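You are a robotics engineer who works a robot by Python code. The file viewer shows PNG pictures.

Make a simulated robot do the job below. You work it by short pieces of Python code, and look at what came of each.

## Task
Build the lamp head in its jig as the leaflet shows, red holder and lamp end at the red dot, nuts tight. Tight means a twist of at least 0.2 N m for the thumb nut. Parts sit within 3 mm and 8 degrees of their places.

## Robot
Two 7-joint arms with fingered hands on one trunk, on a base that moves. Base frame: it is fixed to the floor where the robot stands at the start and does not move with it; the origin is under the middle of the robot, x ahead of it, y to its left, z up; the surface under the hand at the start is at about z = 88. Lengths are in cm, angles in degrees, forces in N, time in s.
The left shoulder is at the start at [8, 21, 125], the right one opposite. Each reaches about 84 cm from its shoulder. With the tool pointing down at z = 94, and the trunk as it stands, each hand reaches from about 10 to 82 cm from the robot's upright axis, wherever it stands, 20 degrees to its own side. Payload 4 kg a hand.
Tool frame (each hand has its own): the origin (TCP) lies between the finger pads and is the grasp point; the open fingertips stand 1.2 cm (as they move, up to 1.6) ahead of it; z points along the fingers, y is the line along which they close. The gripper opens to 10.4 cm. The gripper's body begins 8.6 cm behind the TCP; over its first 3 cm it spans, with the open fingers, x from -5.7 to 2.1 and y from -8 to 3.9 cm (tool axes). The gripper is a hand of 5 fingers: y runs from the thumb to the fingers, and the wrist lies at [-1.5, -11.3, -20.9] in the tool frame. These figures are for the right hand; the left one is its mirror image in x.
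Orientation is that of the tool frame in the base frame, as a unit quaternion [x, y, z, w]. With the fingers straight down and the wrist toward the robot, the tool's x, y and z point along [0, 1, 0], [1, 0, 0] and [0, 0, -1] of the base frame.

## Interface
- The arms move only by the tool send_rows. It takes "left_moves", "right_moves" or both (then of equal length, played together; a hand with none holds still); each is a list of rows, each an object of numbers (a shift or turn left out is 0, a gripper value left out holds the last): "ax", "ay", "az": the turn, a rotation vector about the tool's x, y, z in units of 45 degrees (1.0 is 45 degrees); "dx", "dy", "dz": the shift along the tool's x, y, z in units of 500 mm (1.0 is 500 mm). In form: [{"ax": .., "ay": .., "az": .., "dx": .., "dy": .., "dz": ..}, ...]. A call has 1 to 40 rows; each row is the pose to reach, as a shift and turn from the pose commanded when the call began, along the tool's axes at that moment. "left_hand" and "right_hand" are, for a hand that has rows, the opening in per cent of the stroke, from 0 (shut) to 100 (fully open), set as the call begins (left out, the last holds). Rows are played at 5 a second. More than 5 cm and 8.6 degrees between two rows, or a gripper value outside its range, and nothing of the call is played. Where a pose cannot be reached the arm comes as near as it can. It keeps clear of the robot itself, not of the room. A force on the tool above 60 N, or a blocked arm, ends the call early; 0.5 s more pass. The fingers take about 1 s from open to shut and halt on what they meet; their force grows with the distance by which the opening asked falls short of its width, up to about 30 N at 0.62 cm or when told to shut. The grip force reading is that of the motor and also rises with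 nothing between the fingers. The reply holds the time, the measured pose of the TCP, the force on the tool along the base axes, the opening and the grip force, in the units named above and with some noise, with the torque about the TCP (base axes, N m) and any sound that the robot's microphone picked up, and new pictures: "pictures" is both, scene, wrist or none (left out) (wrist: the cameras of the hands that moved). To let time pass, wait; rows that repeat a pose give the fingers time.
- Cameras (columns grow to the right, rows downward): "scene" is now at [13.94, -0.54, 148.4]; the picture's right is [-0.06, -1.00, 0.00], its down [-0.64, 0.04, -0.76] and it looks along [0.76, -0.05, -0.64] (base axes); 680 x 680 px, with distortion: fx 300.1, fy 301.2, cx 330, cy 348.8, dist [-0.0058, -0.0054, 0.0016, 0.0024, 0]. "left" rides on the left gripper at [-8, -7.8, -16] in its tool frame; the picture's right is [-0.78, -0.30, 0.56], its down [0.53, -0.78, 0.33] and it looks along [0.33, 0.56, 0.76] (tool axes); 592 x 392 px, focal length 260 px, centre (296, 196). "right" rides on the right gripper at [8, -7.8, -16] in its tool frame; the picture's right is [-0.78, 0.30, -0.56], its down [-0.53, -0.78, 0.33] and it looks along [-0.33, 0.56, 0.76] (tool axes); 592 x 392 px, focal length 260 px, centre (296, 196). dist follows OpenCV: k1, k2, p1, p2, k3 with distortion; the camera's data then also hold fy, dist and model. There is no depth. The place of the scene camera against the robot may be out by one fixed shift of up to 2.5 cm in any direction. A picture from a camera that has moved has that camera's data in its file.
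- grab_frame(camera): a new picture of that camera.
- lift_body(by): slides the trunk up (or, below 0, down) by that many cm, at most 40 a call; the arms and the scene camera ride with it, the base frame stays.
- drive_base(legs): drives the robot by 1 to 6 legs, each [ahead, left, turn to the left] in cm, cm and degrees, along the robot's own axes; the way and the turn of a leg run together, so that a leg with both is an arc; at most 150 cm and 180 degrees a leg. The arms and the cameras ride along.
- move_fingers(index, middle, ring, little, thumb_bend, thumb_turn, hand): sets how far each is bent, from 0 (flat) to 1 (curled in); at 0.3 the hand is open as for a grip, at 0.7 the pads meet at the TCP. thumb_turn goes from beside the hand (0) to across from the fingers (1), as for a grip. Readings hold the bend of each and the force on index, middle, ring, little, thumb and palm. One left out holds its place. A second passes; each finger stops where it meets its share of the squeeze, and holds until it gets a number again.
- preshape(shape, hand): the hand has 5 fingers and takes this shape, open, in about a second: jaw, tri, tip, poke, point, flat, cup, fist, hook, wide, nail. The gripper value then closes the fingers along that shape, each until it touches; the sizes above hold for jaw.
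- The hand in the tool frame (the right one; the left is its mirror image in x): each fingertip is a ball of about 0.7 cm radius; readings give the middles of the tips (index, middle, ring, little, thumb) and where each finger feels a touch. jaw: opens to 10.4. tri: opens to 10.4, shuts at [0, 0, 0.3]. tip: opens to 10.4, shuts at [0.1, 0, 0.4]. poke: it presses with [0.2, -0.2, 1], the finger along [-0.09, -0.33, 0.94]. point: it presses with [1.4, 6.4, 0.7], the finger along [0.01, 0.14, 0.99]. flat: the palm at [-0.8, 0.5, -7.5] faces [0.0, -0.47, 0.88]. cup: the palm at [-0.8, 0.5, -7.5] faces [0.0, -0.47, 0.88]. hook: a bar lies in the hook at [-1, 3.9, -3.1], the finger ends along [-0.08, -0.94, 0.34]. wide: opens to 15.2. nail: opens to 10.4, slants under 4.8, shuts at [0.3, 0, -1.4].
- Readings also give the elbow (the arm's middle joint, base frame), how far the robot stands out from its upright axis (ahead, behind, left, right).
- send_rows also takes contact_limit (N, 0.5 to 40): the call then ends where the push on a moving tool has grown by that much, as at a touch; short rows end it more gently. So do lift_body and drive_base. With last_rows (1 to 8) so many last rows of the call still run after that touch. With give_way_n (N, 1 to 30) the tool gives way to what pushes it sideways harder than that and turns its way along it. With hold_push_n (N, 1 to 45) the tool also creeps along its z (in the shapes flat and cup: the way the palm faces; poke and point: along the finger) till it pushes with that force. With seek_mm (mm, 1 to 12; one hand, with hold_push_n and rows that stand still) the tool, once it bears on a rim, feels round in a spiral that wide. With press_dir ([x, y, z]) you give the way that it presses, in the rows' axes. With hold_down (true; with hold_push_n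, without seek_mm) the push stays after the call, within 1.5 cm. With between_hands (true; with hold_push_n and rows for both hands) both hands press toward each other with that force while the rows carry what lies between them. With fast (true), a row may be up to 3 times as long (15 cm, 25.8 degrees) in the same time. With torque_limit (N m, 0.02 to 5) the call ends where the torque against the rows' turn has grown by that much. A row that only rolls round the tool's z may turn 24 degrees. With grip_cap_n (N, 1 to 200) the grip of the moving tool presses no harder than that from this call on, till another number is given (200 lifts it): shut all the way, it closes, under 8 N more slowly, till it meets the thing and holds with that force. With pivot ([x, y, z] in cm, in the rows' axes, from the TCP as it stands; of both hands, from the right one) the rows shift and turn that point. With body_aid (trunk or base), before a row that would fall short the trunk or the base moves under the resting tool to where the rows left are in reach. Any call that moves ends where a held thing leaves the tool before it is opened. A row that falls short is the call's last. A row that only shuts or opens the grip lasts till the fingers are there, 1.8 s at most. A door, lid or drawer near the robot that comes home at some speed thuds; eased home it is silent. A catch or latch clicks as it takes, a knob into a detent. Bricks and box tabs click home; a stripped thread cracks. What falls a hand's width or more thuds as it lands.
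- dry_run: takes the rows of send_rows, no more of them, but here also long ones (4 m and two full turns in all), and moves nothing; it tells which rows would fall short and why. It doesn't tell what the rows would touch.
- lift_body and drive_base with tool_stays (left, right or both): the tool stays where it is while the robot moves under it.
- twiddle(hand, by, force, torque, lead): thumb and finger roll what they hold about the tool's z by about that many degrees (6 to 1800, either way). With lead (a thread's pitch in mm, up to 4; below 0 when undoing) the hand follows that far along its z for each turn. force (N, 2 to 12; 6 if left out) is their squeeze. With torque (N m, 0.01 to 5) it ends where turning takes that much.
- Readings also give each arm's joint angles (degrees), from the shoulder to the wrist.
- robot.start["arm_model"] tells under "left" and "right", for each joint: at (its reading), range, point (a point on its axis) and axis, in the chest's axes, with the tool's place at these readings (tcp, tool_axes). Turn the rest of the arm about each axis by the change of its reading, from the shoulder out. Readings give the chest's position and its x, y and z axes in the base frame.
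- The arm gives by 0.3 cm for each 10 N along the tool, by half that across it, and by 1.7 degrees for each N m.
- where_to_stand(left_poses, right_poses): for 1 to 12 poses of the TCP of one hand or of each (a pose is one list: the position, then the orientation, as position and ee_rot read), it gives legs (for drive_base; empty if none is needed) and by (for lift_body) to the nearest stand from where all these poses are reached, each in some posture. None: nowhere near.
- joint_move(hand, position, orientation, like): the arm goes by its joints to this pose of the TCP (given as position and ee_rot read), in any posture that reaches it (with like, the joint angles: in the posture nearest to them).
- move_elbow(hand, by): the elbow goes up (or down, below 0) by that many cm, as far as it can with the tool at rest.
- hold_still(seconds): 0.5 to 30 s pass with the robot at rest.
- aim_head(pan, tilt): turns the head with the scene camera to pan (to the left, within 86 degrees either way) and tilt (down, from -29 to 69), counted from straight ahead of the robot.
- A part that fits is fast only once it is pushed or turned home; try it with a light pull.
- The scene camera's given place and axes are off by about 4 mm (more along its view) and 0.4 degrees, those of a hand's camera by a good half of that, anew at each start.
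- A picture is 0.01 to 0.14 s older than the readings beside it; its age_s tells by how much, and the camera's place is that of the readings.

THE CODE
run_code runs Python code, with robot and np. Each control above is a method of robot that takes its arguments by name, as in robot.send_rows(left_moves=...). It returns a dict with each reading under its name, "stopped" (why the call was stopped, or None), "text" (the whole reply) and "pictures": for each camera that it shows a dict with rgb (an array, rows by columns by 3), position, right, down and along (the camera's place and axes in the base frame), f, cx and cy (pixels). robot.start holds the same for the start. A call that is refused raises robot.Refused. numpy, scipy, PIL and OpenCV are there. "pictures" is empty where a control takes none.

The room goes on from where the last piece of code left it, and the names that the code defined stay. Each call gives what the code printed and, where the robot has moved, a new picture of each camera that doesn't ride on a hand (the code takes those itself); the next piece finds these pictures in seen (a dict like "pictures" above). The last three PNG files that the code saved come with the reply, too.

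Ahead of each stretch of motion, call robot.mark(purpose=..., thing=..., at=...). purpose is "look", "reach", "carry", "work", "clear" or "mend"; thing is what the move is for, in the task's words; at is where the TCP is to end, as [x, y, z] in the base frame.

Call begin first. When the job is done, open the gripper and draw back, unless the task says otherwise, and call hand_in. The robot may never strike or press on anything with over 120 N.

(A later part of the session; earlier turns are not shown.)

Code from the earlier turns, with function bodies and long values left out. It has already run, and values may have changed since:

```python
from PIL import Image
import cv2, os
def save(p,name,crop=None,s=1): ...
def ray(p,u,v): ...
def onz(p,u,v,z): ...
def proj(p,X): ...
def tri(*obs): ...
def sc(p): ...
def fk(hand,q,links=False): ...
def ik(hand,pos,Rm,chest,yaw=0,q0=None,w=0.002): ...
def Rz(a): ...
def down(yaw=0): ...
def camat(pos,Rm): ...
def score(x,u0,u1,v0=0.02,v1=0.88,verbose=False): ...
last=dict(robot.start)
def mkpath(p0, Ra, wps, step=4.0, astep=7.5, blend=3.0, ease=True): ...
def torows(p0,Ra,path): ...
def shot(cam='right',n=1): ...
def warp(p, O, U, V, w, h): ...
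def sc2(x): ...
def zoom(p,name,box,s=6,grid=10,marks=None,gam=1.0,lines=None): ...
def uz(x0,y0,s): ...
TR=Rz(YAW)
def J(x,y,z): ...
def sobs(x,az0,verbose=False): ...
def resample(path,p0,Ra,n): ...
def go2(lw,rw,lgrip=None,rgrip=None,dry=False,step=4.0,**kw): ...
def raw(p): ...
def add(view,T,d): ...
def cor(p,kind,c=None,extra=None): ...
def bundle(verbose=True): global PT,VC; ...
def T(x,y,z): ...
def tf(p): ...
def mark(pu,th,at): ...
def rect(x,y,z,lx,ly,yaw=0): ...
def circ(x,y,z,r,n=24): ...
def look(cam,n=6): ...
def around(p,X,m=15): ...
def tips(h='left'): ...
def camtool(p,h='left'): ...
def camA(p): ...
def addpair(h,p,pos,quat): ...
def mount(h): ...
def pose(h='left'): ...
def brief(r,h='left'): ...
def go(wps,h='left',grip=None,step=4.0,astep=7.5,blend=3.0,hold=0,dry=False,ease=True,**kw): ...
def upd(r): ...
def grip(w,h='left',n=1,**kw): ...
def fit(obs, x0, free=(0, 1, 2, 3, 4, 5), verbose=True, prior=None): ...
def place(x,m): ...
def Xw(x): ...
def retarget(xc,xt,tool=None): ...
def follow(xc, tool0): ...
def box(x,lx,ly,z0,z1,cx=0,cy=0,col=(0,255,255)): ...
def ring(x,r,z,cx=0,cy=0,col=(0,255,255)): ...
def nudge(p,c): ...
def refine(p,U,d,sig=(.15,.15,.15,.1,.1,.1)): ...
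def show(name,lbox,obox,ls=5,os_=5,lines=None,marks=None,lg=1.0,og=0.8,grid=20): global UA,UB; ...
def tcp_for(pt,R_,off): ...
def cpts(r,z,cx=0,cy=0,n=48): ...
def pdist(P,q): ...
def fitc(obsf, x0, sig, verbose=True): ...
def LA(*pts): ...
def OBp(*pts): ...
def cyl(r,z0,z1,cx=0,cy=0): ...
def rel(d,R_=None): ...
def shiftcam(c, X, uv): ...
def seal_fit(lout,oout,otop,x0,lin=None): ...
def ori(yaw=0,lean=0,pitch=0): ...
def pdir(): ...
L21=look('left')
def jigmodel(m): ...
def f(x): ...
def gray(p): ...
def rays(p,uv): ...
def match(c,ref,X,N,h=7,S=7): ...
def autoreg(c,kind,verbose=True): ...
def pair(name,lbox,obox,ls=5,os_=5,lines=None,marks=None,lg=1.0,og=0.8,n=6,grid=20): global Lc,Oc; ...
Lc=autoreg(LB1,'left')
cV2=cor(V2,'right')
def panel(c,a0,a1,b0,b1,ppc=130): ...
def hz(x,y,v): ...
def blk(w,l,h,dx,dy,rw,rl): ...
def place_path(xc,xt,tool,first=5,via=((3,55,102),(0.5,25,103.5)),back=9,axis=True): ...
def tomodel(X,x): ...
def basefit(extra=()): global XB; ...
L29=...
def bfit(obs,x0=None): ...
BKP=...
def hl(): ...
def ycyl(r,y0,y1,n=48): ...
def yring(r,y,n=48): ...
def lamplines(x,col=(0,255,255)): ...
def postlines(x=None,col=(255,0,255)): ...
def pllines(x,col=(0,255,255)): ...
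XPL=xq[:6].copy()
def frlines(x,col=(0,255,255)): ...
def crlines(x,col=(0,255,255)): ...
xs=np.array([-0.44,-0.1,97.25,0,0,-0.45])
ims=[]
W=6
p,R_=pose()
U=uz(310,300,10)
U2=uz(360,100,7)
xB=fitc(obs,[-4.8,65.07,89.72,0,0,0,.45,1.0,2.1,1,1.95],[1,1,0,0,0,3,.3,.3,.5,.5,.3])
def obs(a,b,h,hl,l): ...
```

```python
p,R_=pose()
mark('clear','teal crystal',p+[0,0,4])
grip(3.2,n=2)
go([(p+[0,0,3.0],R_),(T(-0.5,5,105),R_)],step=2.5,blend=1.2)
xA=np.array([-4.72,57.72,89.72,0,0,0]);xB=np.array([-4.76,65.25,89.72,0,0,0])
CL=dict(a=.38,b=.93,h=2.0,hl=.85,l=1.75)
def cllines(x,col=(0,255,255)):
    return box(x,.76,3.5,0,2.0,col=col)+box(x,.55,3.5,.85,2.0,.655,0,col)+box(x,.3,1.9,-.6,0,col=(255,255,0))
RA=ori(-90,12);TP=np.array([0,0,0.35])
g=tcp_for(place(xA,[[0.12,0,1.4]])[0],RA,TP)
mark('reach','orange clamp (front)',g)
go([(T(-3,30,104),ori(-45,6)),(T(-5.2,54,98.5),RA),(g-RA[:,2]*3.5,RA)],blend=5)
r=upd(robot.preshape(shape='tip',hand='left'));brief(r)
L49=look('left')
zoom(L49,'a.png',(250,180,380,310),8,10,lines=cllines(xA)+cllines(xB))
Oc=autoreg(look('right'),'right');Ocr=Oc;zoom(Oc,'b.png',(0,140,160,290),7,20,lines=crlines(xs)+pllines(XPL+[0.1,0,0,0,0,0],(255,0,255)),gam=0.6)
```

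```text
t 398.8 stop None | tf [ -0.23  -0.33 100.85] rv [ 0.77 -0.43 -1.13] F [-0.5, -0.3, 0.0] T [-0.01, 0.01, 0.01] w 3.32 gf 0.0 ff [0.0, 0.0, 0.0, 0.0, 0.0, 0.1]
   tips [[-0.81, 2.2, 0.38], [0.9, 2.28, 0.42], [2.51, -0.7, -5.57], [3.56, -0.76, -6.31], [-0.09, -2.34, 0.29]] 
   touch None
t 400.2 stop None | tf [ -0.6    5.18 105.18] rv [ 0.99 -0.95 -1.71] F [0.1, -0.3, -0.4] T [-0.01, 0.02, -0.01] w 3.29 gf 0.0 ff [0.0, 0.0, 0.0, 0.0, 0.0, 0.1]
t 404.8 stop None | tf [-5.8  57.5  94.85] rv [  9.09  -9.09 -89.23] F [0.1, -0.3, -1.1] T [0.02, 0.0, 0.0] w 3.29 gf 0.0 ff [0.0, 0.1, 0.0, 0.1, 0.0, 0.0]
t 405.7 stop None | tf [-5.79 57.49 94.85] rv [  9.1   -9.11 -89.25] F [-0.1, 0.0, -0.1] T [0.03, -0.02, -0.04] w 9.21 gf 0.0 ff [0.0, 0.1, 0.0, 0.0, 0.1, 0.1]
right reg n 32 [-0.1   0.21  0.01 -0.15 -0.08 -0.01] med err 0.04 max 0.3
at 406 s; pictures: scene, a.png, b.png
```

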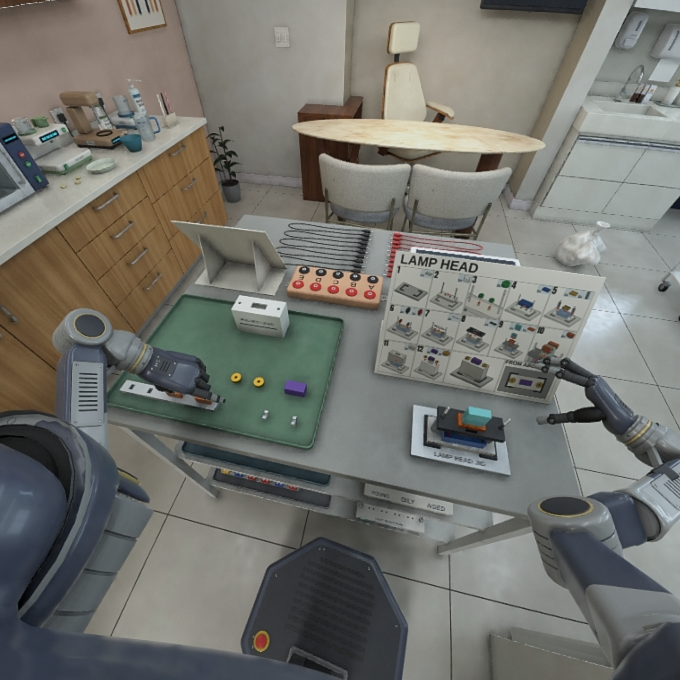

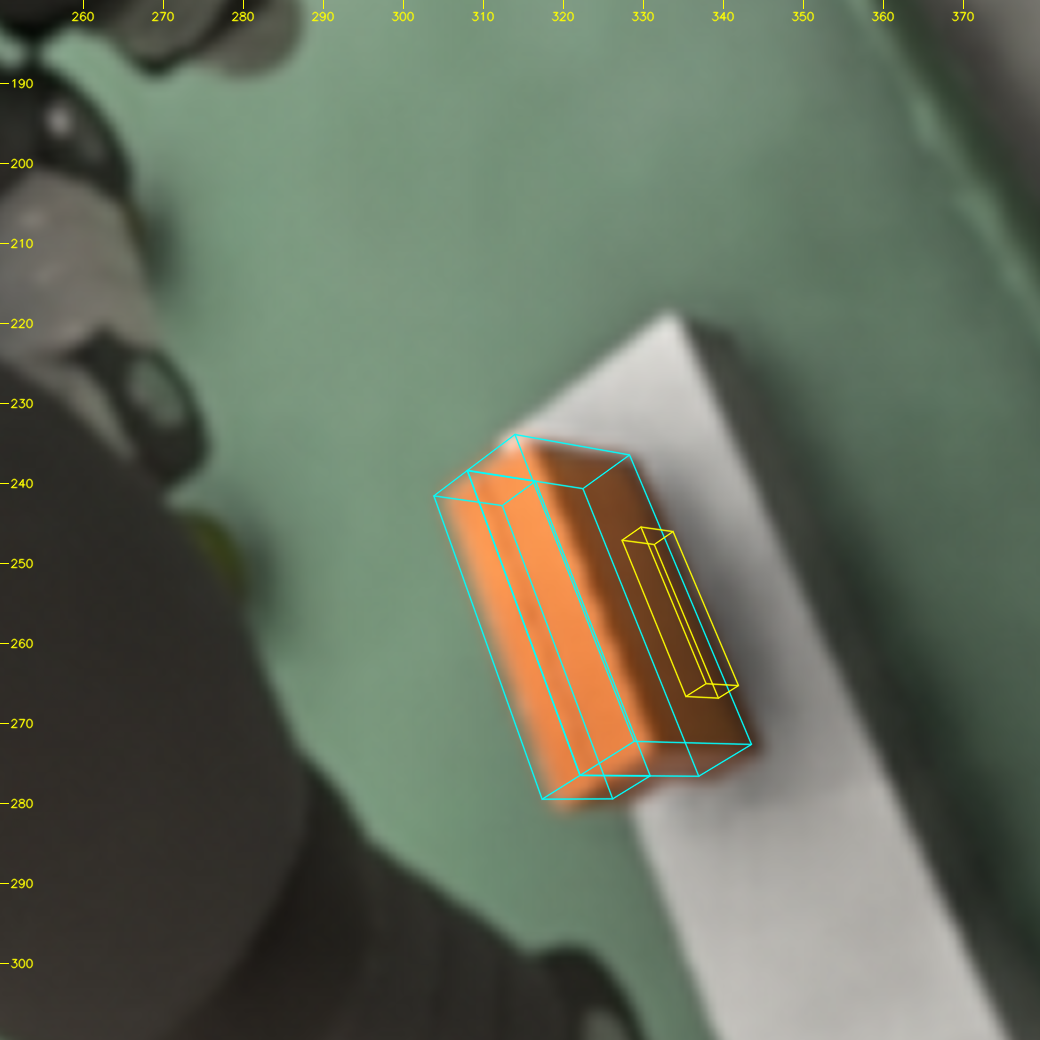

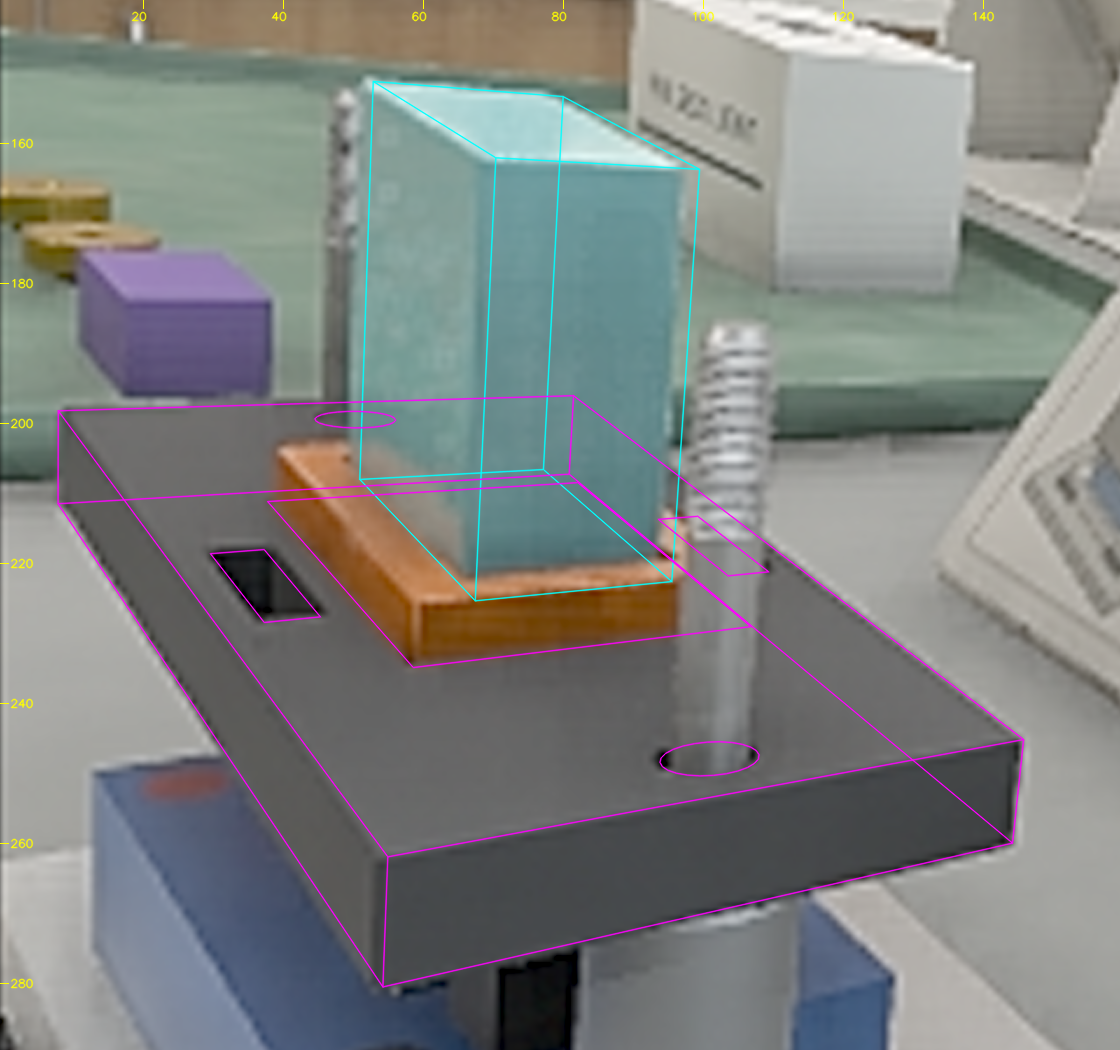

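```python
U=uz(250,180,8)
def clobs(c,pts,px):return lambda:[(c,pts,px,'p')]
a,b,h,l=.38,.93,2.0,1.75
xA=fitc(clobs(L49,[[b,-l,h],[b,l,h],[-a,l,h],[-a,-l,h],[-a,-l,0],[-a,l,0]],[U(*q) for q in[(441,496),(557,815),(655,752),(527,436),(636,457),(763,752)]]),xA,[.5,.5,0,0,0,2])
g=tcp_for(place(xA,[[0.12,0,1.4]])[0],RA,TP);print(tf(g))
go([(g-RA[:,2]*1.8,RA),(g,RA)],grip=4.6,step=0.9,contact_limit=3)
print(last['left_fingertips'],last.get('left_touch'));print([tf(t) for t in tips()])
L50=look('left')
zoom(L50,'a.png',(250,180,370,300),9,10,lines=cllines(xA),marks=tips()[[0,4]])
```

```text
fit [-4.84 57.86 89.72  0.    0.   -0.05] 
 sd [0.02 0.02 0.   0.   0.   0.66] 
 res [[0.5, 0.6, -0.3, -1.1, -0.9, -0.4, -0.1, 0.4, 0.6, 0.3, 0.2, -0.1]]
[-4.79 57.86 91.46]
t 408.1 stop None | tf [-4.69 57.85 91.27] rv [  9.41  -9.28 -89.79] F [-0.2, 0.3, 0.0] T [-0.02, -0.01, 0.0] w 4.64 gf 0.0 ff [0.0, 0.0, 0.0, 0.1, 0.0, 0.0]
[[-0.04, 2.99, 0.4], [0.89, -0.41, -4.74], [2.52, -0.69, -5.54], [3.68, -0.9, -6.21], [-0.05, -3.11, 0.31]] None
[array([-4.65, 54.86, 90.87]), array([-4.79, 58.26, 96.1 ]), array([-3.36, 58.53, 97.22]), array([-2.36, 58.74, 98.11]), array([-4.66, 60.96, 90.97])]
at 408 s; pictures: scene, a.png
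```

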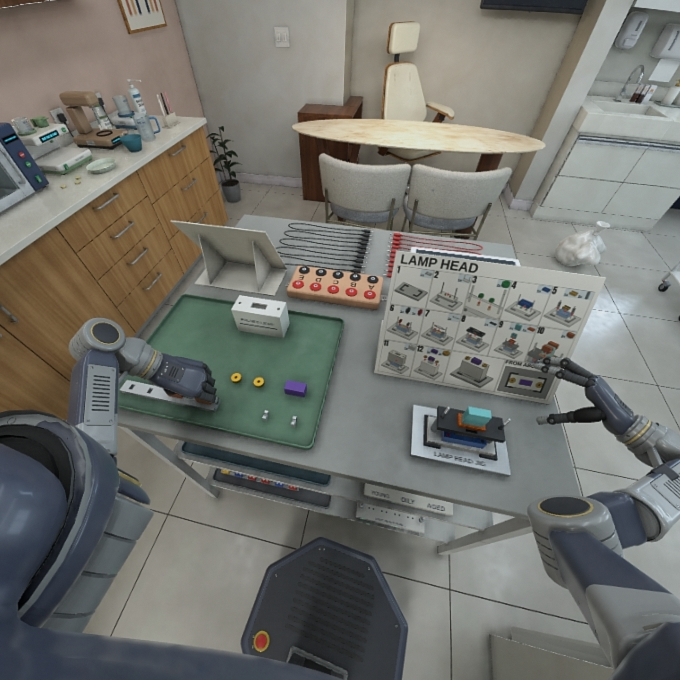

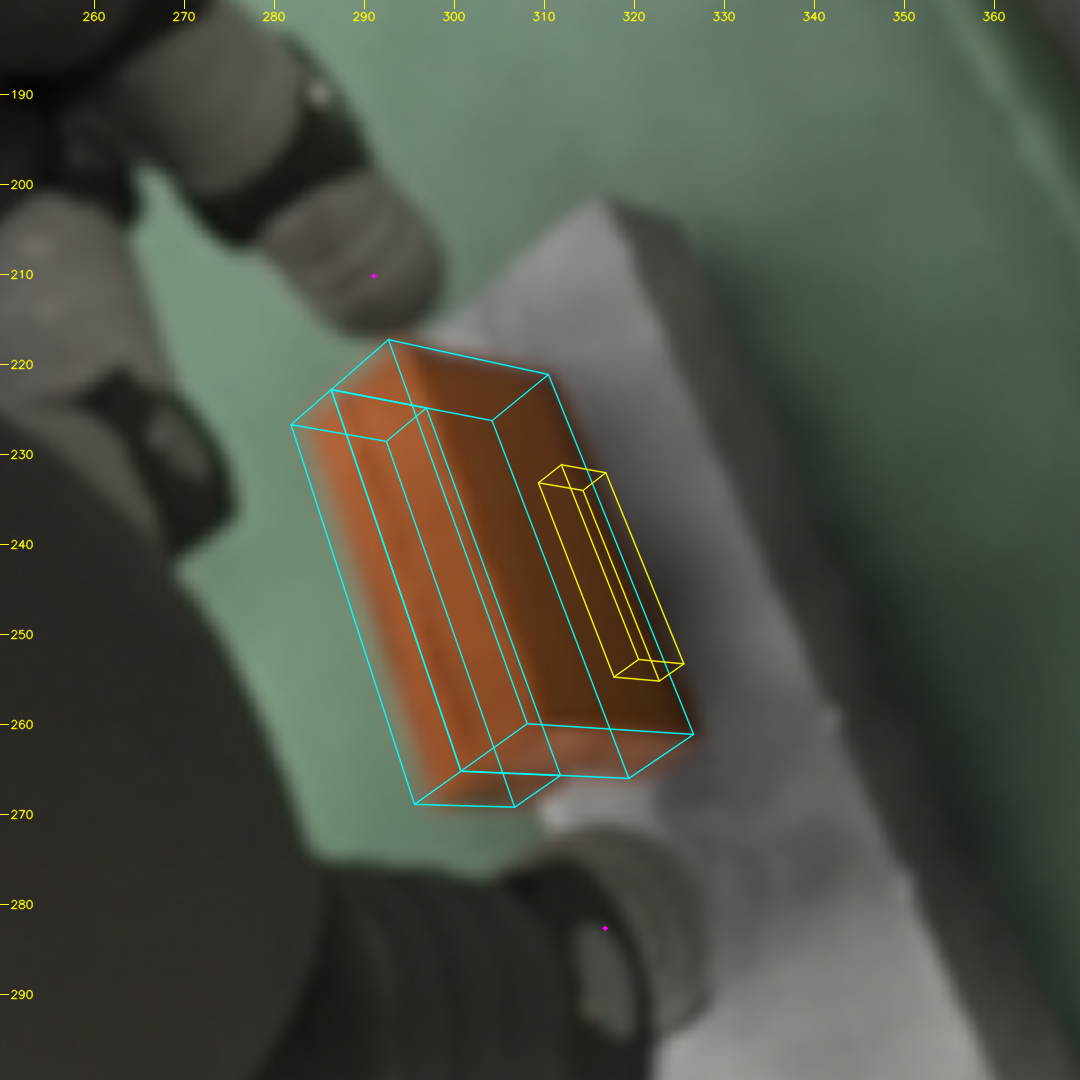

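```python
go([rel([-0.1,-0.03,0.13])],grip=0,hold=4,grip_cap_n=9)
print(last['left_fingertips'],last.get('left_touch'));print([tf(t) for t in tips()[[0,4]]])
L51=look('left')
zoom(L51,'a.png',(260,195,350,285),12,10,lines=cllines(xA),marks=tips()[[0,4]],gam=0.7)
```

```text
t 409.6 stop None | tf [-4.61 57.8  91.53] rv [  9.41  -9.26 -89.59] F [-0.3, -0.8, 0.3] T [0.03, -0.01, 0.02] w 3.25 gf 9.2 ff [8.3, 0.1, 0.0, 0.1, 8.4, 0.1]
[[0.04, 2.18, 0.37], [0.95, -0.4, -5.32], [2.44, -0.74, -6.0], [3.63, -0.76, -6.65], [0.04, -2.39, 0.25]] [[0.04, 1.82, 0.31], None, None, None, [0.02, -1.66, 0.32]]
[array([-4.49, 55.62, 91.18]), array([-4.52, 60.19, 91.3 ])]
at 410 s; pictures: scene, a.png
```

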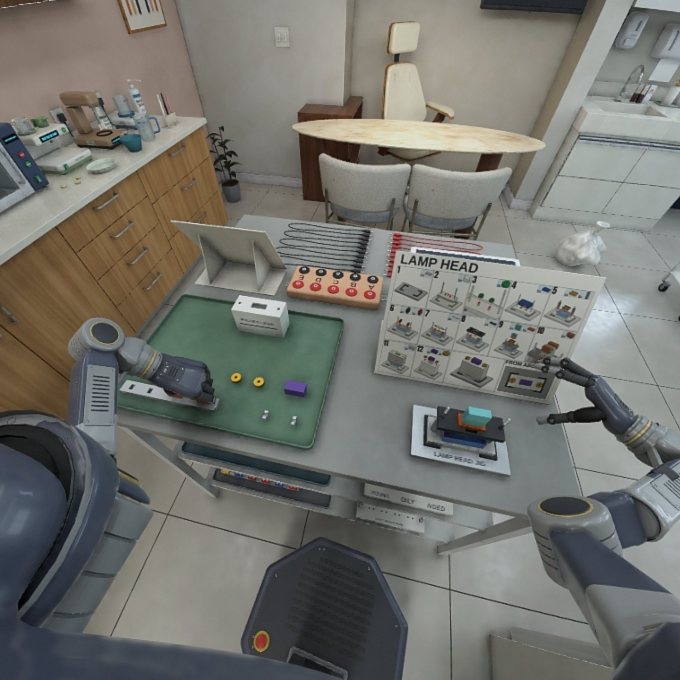

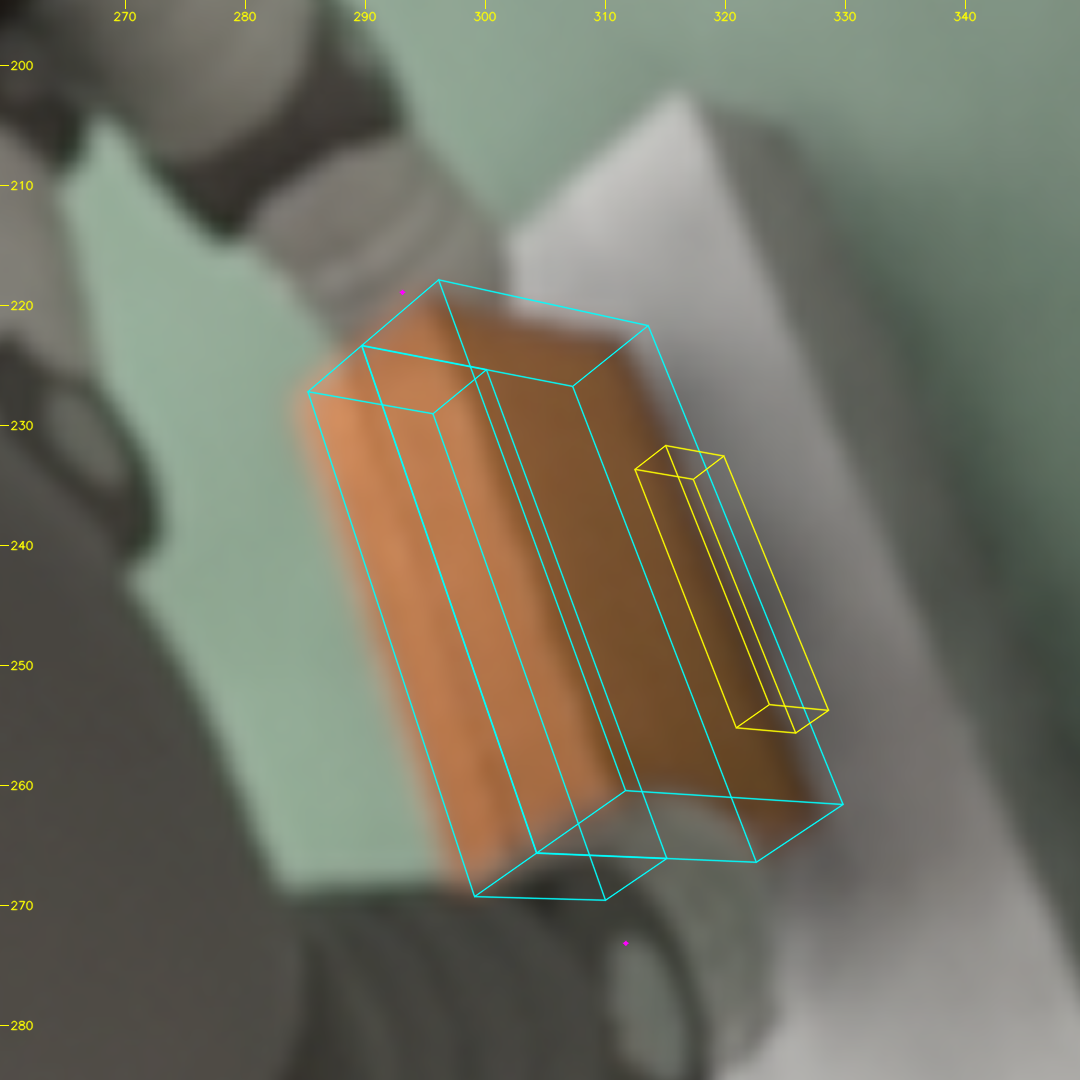

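```python
U=uz(260,195,12)
xA1=fitc(clobs(L51,[[b,-l,h],[b,l,h],[-a,l,h],[-a,-l,h],[-a,-l,0],[-a,l,0]],[U(*q) for q in[(285,390),(452,897),(612,795),(425,290),(628,338),(815,812)]]),xA,[.5,.5,0,0,4,2])
tool0=pose();p,R_=tool0
xt=np.array([-2.85,-0.05,98.0,0,0,0])
g,Rg=retarget(xA1,xt,tool0);print(tf(g))
mark('carry','orange clamp (front)',g+TR@[0.5,0,-1.15])
go([(p+[0,0,1.6],R_)],step=0.8)
go([(p+[0,0,5.5],R_),(T(-4.5,30,102.5),Rg),(T(-4.2,8,103.5),Rg),(g+TR@[-0.8,0,3.6],Rg),(g,Rg)],blend=2.5)
xA2=follow(xA1,tool0);print(xA2)
XPL=XPL+[0.1,0,0,0,0,0]
pair('a.png',(260,185,380,300),(0,140,120,260),ls=6,os_=7,lines=lambda:cllines(xA2)+pllines(XPL,(255,0,255))[-2:],lg=0.7,og=0.6,grid=10)
zoom(Lc,'b.png',(270,200,360,290),11,10,gam=0.6)
zoom(Oc,'c.png',(0,160,80,245),12,10,gam=0.6)
```

```text
fit [-4.62 57.81 89.72  0.   -2.66 -0.17] 
 sd [0.03 0.01 0.   0.   0.9  0.46] 
 res [[0.3, 0.3, 0.0, 0.1, -0.2, -0.1, 0.0, -0.5, -0.2, -0.1, 0.1, 0.2]]
[-2.75 -0.06 99.81]
t 410.8 stop None | tf [-4.79 57.79 93.2 ] rv [  9.44  -9.32 -89.69] F [-1.0, 0.1, -0.8] T [-0.03, 0.01, 0.01] w 3.25 gf 8.6 ff [8.5, 0.1, 0.1, 0.1, 8.6, 0.0]
t 415.5 stop None | tf [-2.93  0.01 99.69] rv [  7.7   -7.36 -89.89] F [0.0, 0.4, -0.7] T [-0.01, 0.03, 0.0] w 3.24 gf 9.7 ff [8.3, 0.1, 0.0, 0.0, 8.4, 0.1]
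[-3.01  0.03 97.88  0.13 -0.35 -0.33]
left reg n 16 [ 0.11 -0.03  0.25 -0.03  0.22  0.14] med err 0.17 max 3.7
right reg n 32 [-0.15  0.23  0.04 -0.02  0.03 -0.04] med err 0.09 max 0.7
at 416 s; pictures: scene, a.png, b.png, c.png
```

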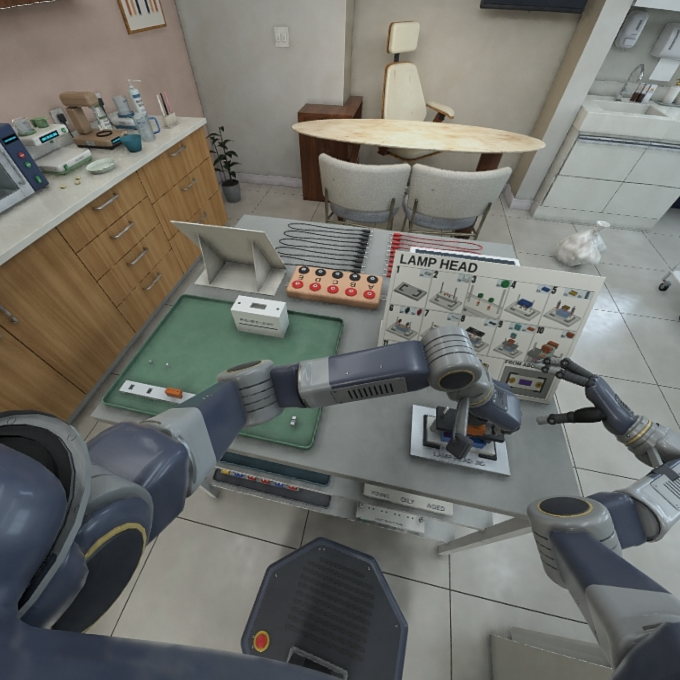

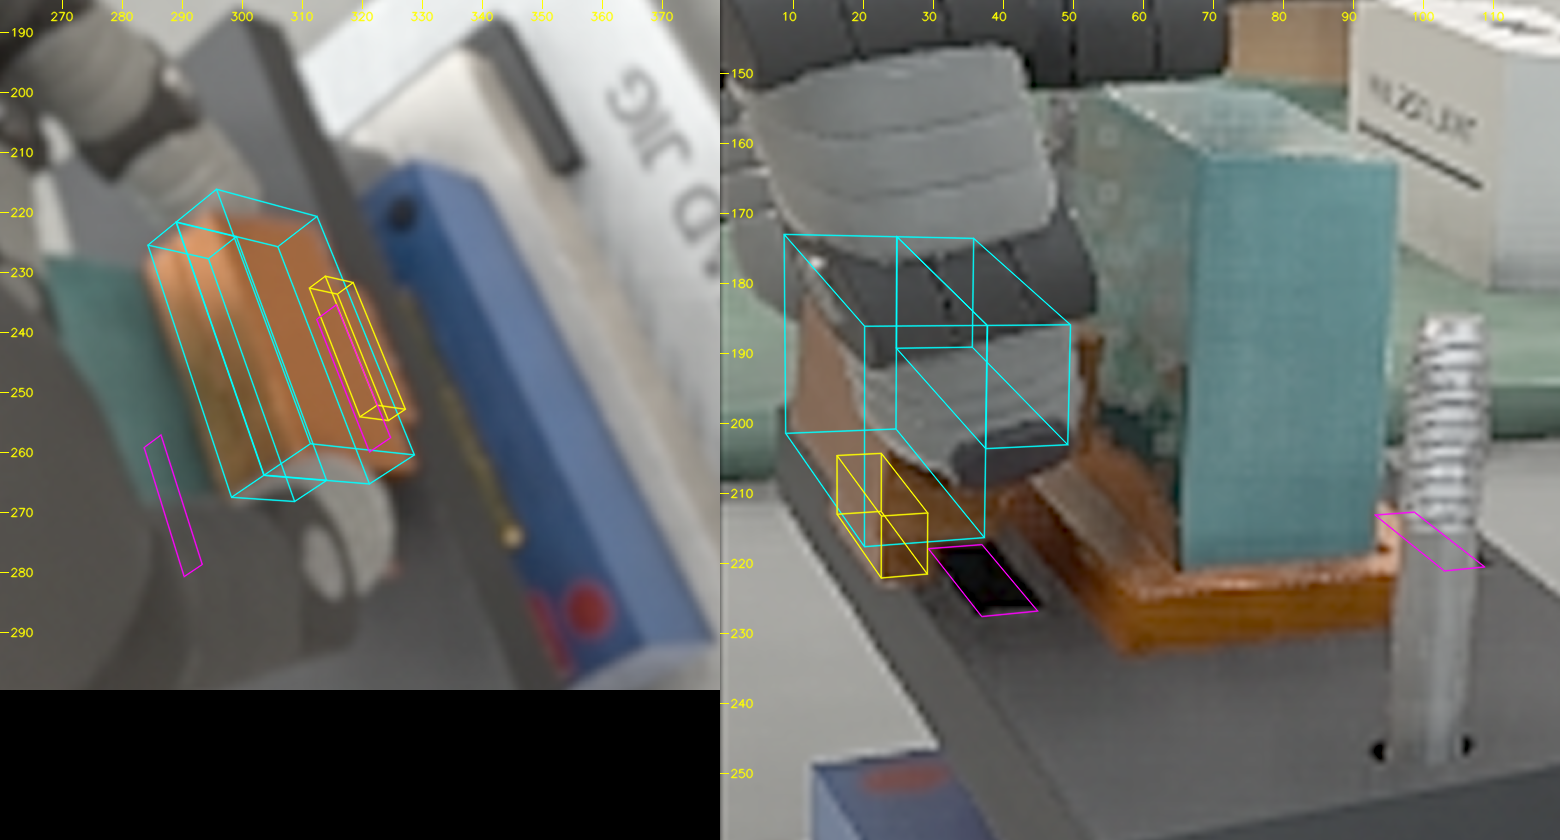

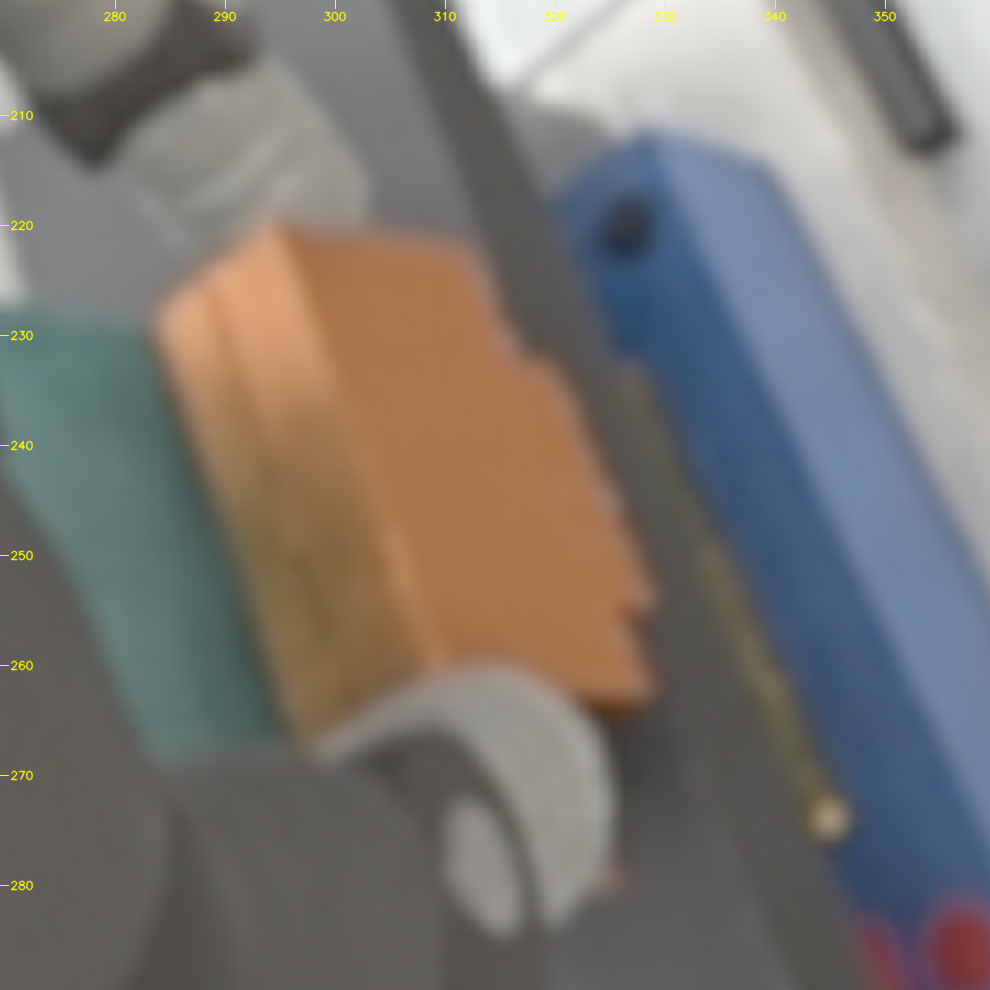

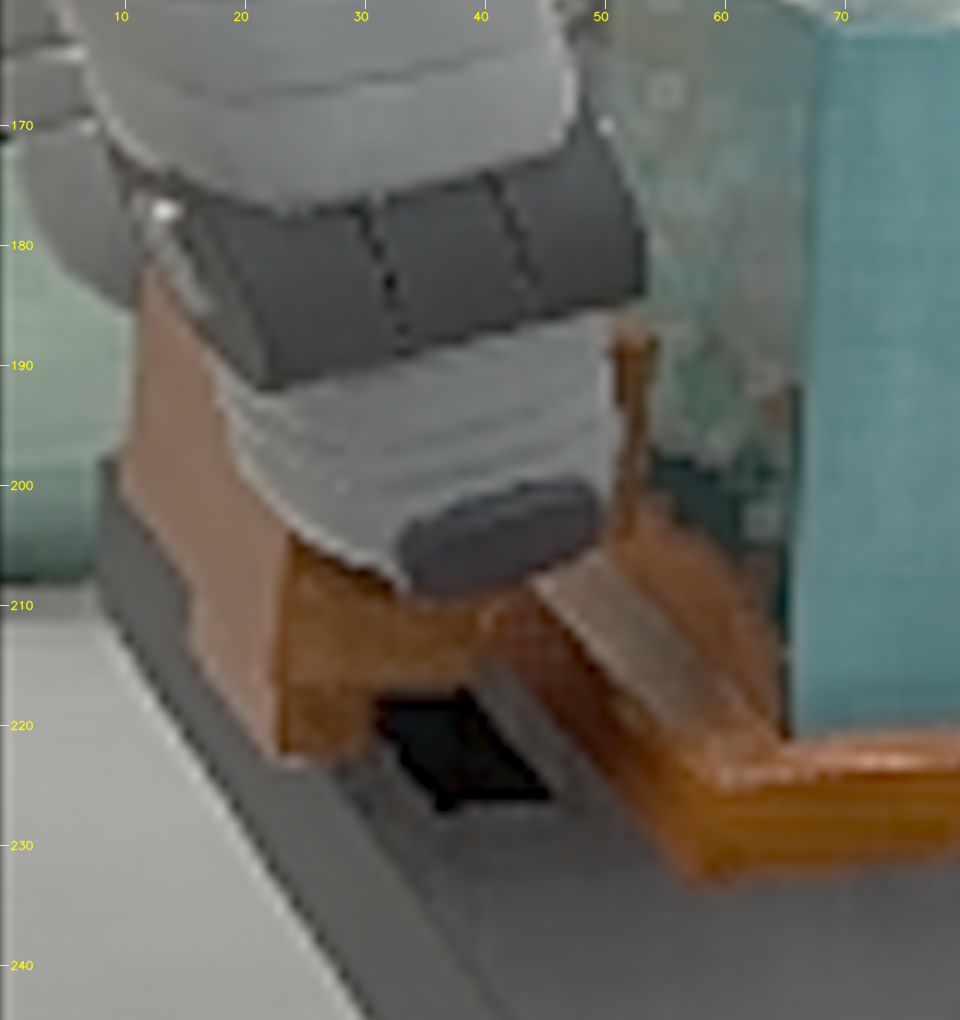

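```python
U=uz(270,200,11);UO=uz(0,160,12)
def obs(a,b,h,l,t0,t1,tl,td):
    return [(Lc,[[b,-l,h],[-a,-l,h],[-a,-l,0],[-a,l,0],[t0,-tl,-td],[t0,tl,-td]],[U(*q) for q in[(152,318),(278,218),(468,243),(660,695),(552,364),(660,603)]],'p'),
      (Lc,[[b,-l,h],[b,l,h]],[U(215,520),U(285,715)],'c'),(Lc,[[-a,-l,h],[-a,l,h]],[U(350,390),U(440,640)],'c'),
      (Oc,[[-a,l,0],[t0,-tl,-td],[t1,-tl,-td],[t0,tl,-td],[a,-l,0],[b,-l,h],[-a,-l,0]],[UO(*q) for q in[(120,490),(277,762),(368,755),(190,640),(473,682),(655,338),(280,690)]],'p'),
      (Oc,[[-a,l,0],[-a,l,h]],[UO(127,420),UO(138,300)],'c'),(Oc,[[-a,-l,0],[-a,-l,h]],[UO(290,545),UO(284,620)],'c')]
xf=fitc(obs,np.r_[xA2,.38,.93,2.0,1.75,-.2,.15,.95,.6],[.5,.5,.5,5,8,3,.03,.05,.1,.05,.3,.3,.2,.3])
UO2=uz(0,140,7)
def obs(s0,s1,sl):
    w,l,t=2.37,6.26,1.12
    return [(Oc,[[-s1,-sl,0],[-s0,-sl,0],[-s0,sl,0]],[UO(440,808),UO(553,800),UO(470,690)],'p'),
      (Ocr,[[-w,-l,0],[-w,-l,-t],[w,-l,0],[w,-l,-t],[-s1,sl,0],[-s0,sl,0],[-s1,-sl,0],[-s0,-sl,0]],[UO2(*q) for q in[(385,856),(381,986),(1022,740),(1012,843),(210,553),(264,549),(264,622),(321,616)]],'p'),
      (Lc,[[-w,-l,0],[-w,l,0]],[U(392,30),U(470,210),U(720,790)],'c'),(Lc,[[-w,-l,0]],[uz(260,185,6)(254,12)],'p')]
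xq=fitc(obs,np.r_[XPL,1.67,2.06,1.02],[.2,.2,.1,0,0,1,.05,.05,.05])
```

```text
fit [-2.93  0.16 97.85  0.58  2.24  0.7   0.37  0.99  1.94  1.79 -0.21  0.15  1.    0.68] 
 sd [0.01 0.02 0.02 0.48 0.61 0.23 0.01 0.03 0.02 0.02 0.02 0.02 0.03 0.02] 
 res [[0.2, 0.1, -0.1, -0.7, -0.3, 0.8, -0.8, 0.0, -0.3, 0.2, -0.8, 0.4], [0.7, 0.3], [-0.5, -0.1], [0.2, 0.2, -0.2, -0.0, 0.0, 0.0, -0.2, 0.4, 0.1, 0.0, 0.3, -0.2, -0.2, 0.2], [0.0, 0.3], [0.1, 0.1]]
fit [-0.45  0.06 96.81  0.    0.   -0.01  1.64  2.06  1.  ] 
 sd [0.03 0.03 0.02 0.   0.   0.24 0.03 0.03 0.03] 
 res [[0.5, 0.6, -0.3, 0.4, -1.2, 0.3], [0.1, -0.1, -0.0, -0.1, -0.3, -0.2, -0.4, -0.1, -0.1, 0.1, 0.6, 0.1, -0.2, -0.1, 0.3, -0.1], [0.1, -0.1, -0.8], [-3.2, -0.2]]
at 416 s; pictures: none, as the robot has not moved
```

```python
zoom(Lc,'a.png',(270,170,380,340),7,10,gam=0.55,lines=pllines(XPL)+box(BKP,4.56,8.34,-2.2,0,col=(255,0,255)))
zoom(Lc,'b.png',(270,170,380,340),7,10,gam=0.55)
```

```text
at 416 s; pictures: a.png, b.png
```

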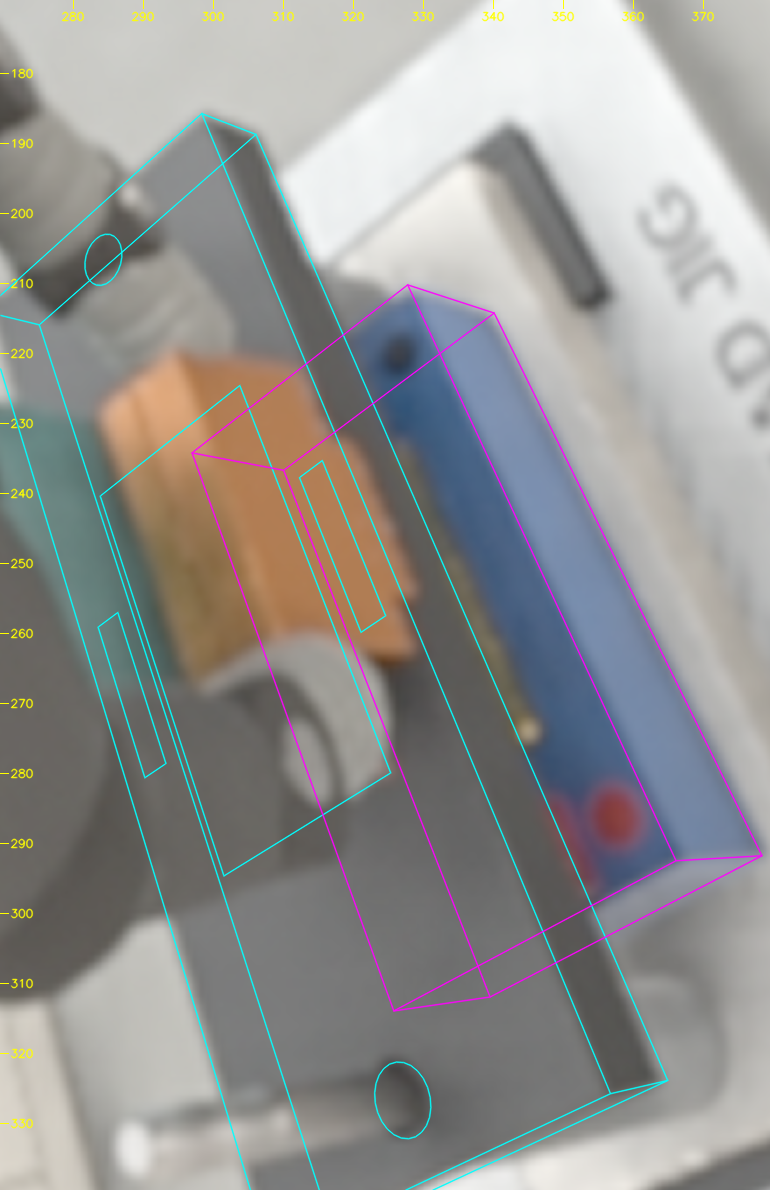

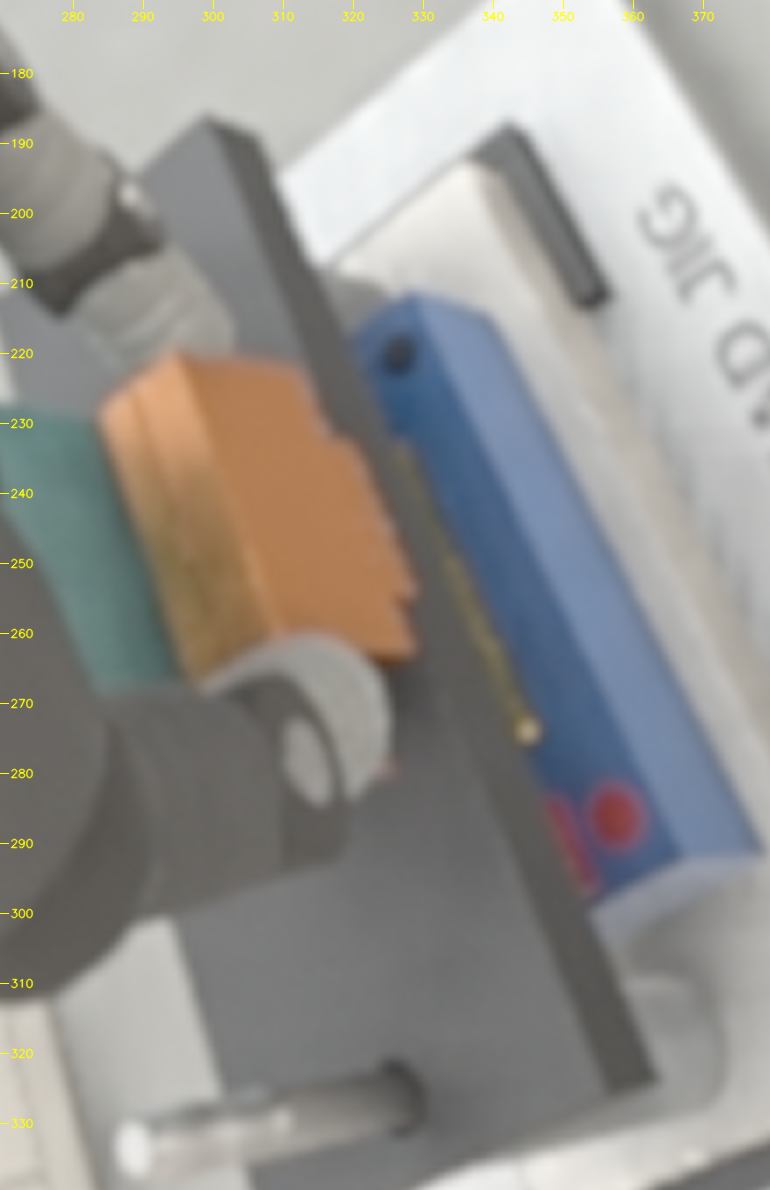

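```python
tool1=pose();xAf=xf[:6].copy()
def cllines(x,col=(0,255,255)):
    return box(x,.74,3.56,0,1.94,col=col)+box(x,.6,3.56,.85,1.94,.67,0,col)+box(x,.35,1.96,-.68,0,-.03,0,col=(255,255,0))
g1,R1=retarget(xAf,[-2.29,-0.03,97.68,0,0,0],tool1)
go([(g1,R1)],step=0.25,astep=1,ease=False,contact_limit=2.5)
xA3=follow(xAf,tool1);print(xA3,last.get('left_touch'))
pair('a.png',(275,205,345,280),(10,175,80,245),ls=10,os_=11,lines=lambda:cllines(xA3)+pllines(XPL,(255,0,255))[-2:],lg=0.6,og=0.6,grid=10)
show('b.png',(275,205,345,280),(10,175,80,245),ls=10,os_=11,lg=0.6,og=0.6,grid=10)
```

```text
t 416.8 stop None | tf [-2.32 -0.21 99.48] rv [  8.92  -9.56 -90.12] F [0.0, -0.3, -0.2] T [0.01, 0.04, 0.0] w 3.24 gf 8.7 ff [8.4, 0.0, 0.0, 0.1, 8.3, 0.0]
[-2.25 -0.08 97.65 -0.02  0.08  0.3 ] [[-0.04, 1.82, 0.36], None, None, None, [-0.04, -1.77, 0.27]]
left reg n 16 [0.13 0.03 0.31 0.05 0.21 0.09] med err 0.14 max 3.8
right reg n 32 [-0.15  0.22  0.04 -0.02  0.04 -0.04] med err 0.09 max 0.7
at 417 s; pictures: scene, a.png, b.png
```

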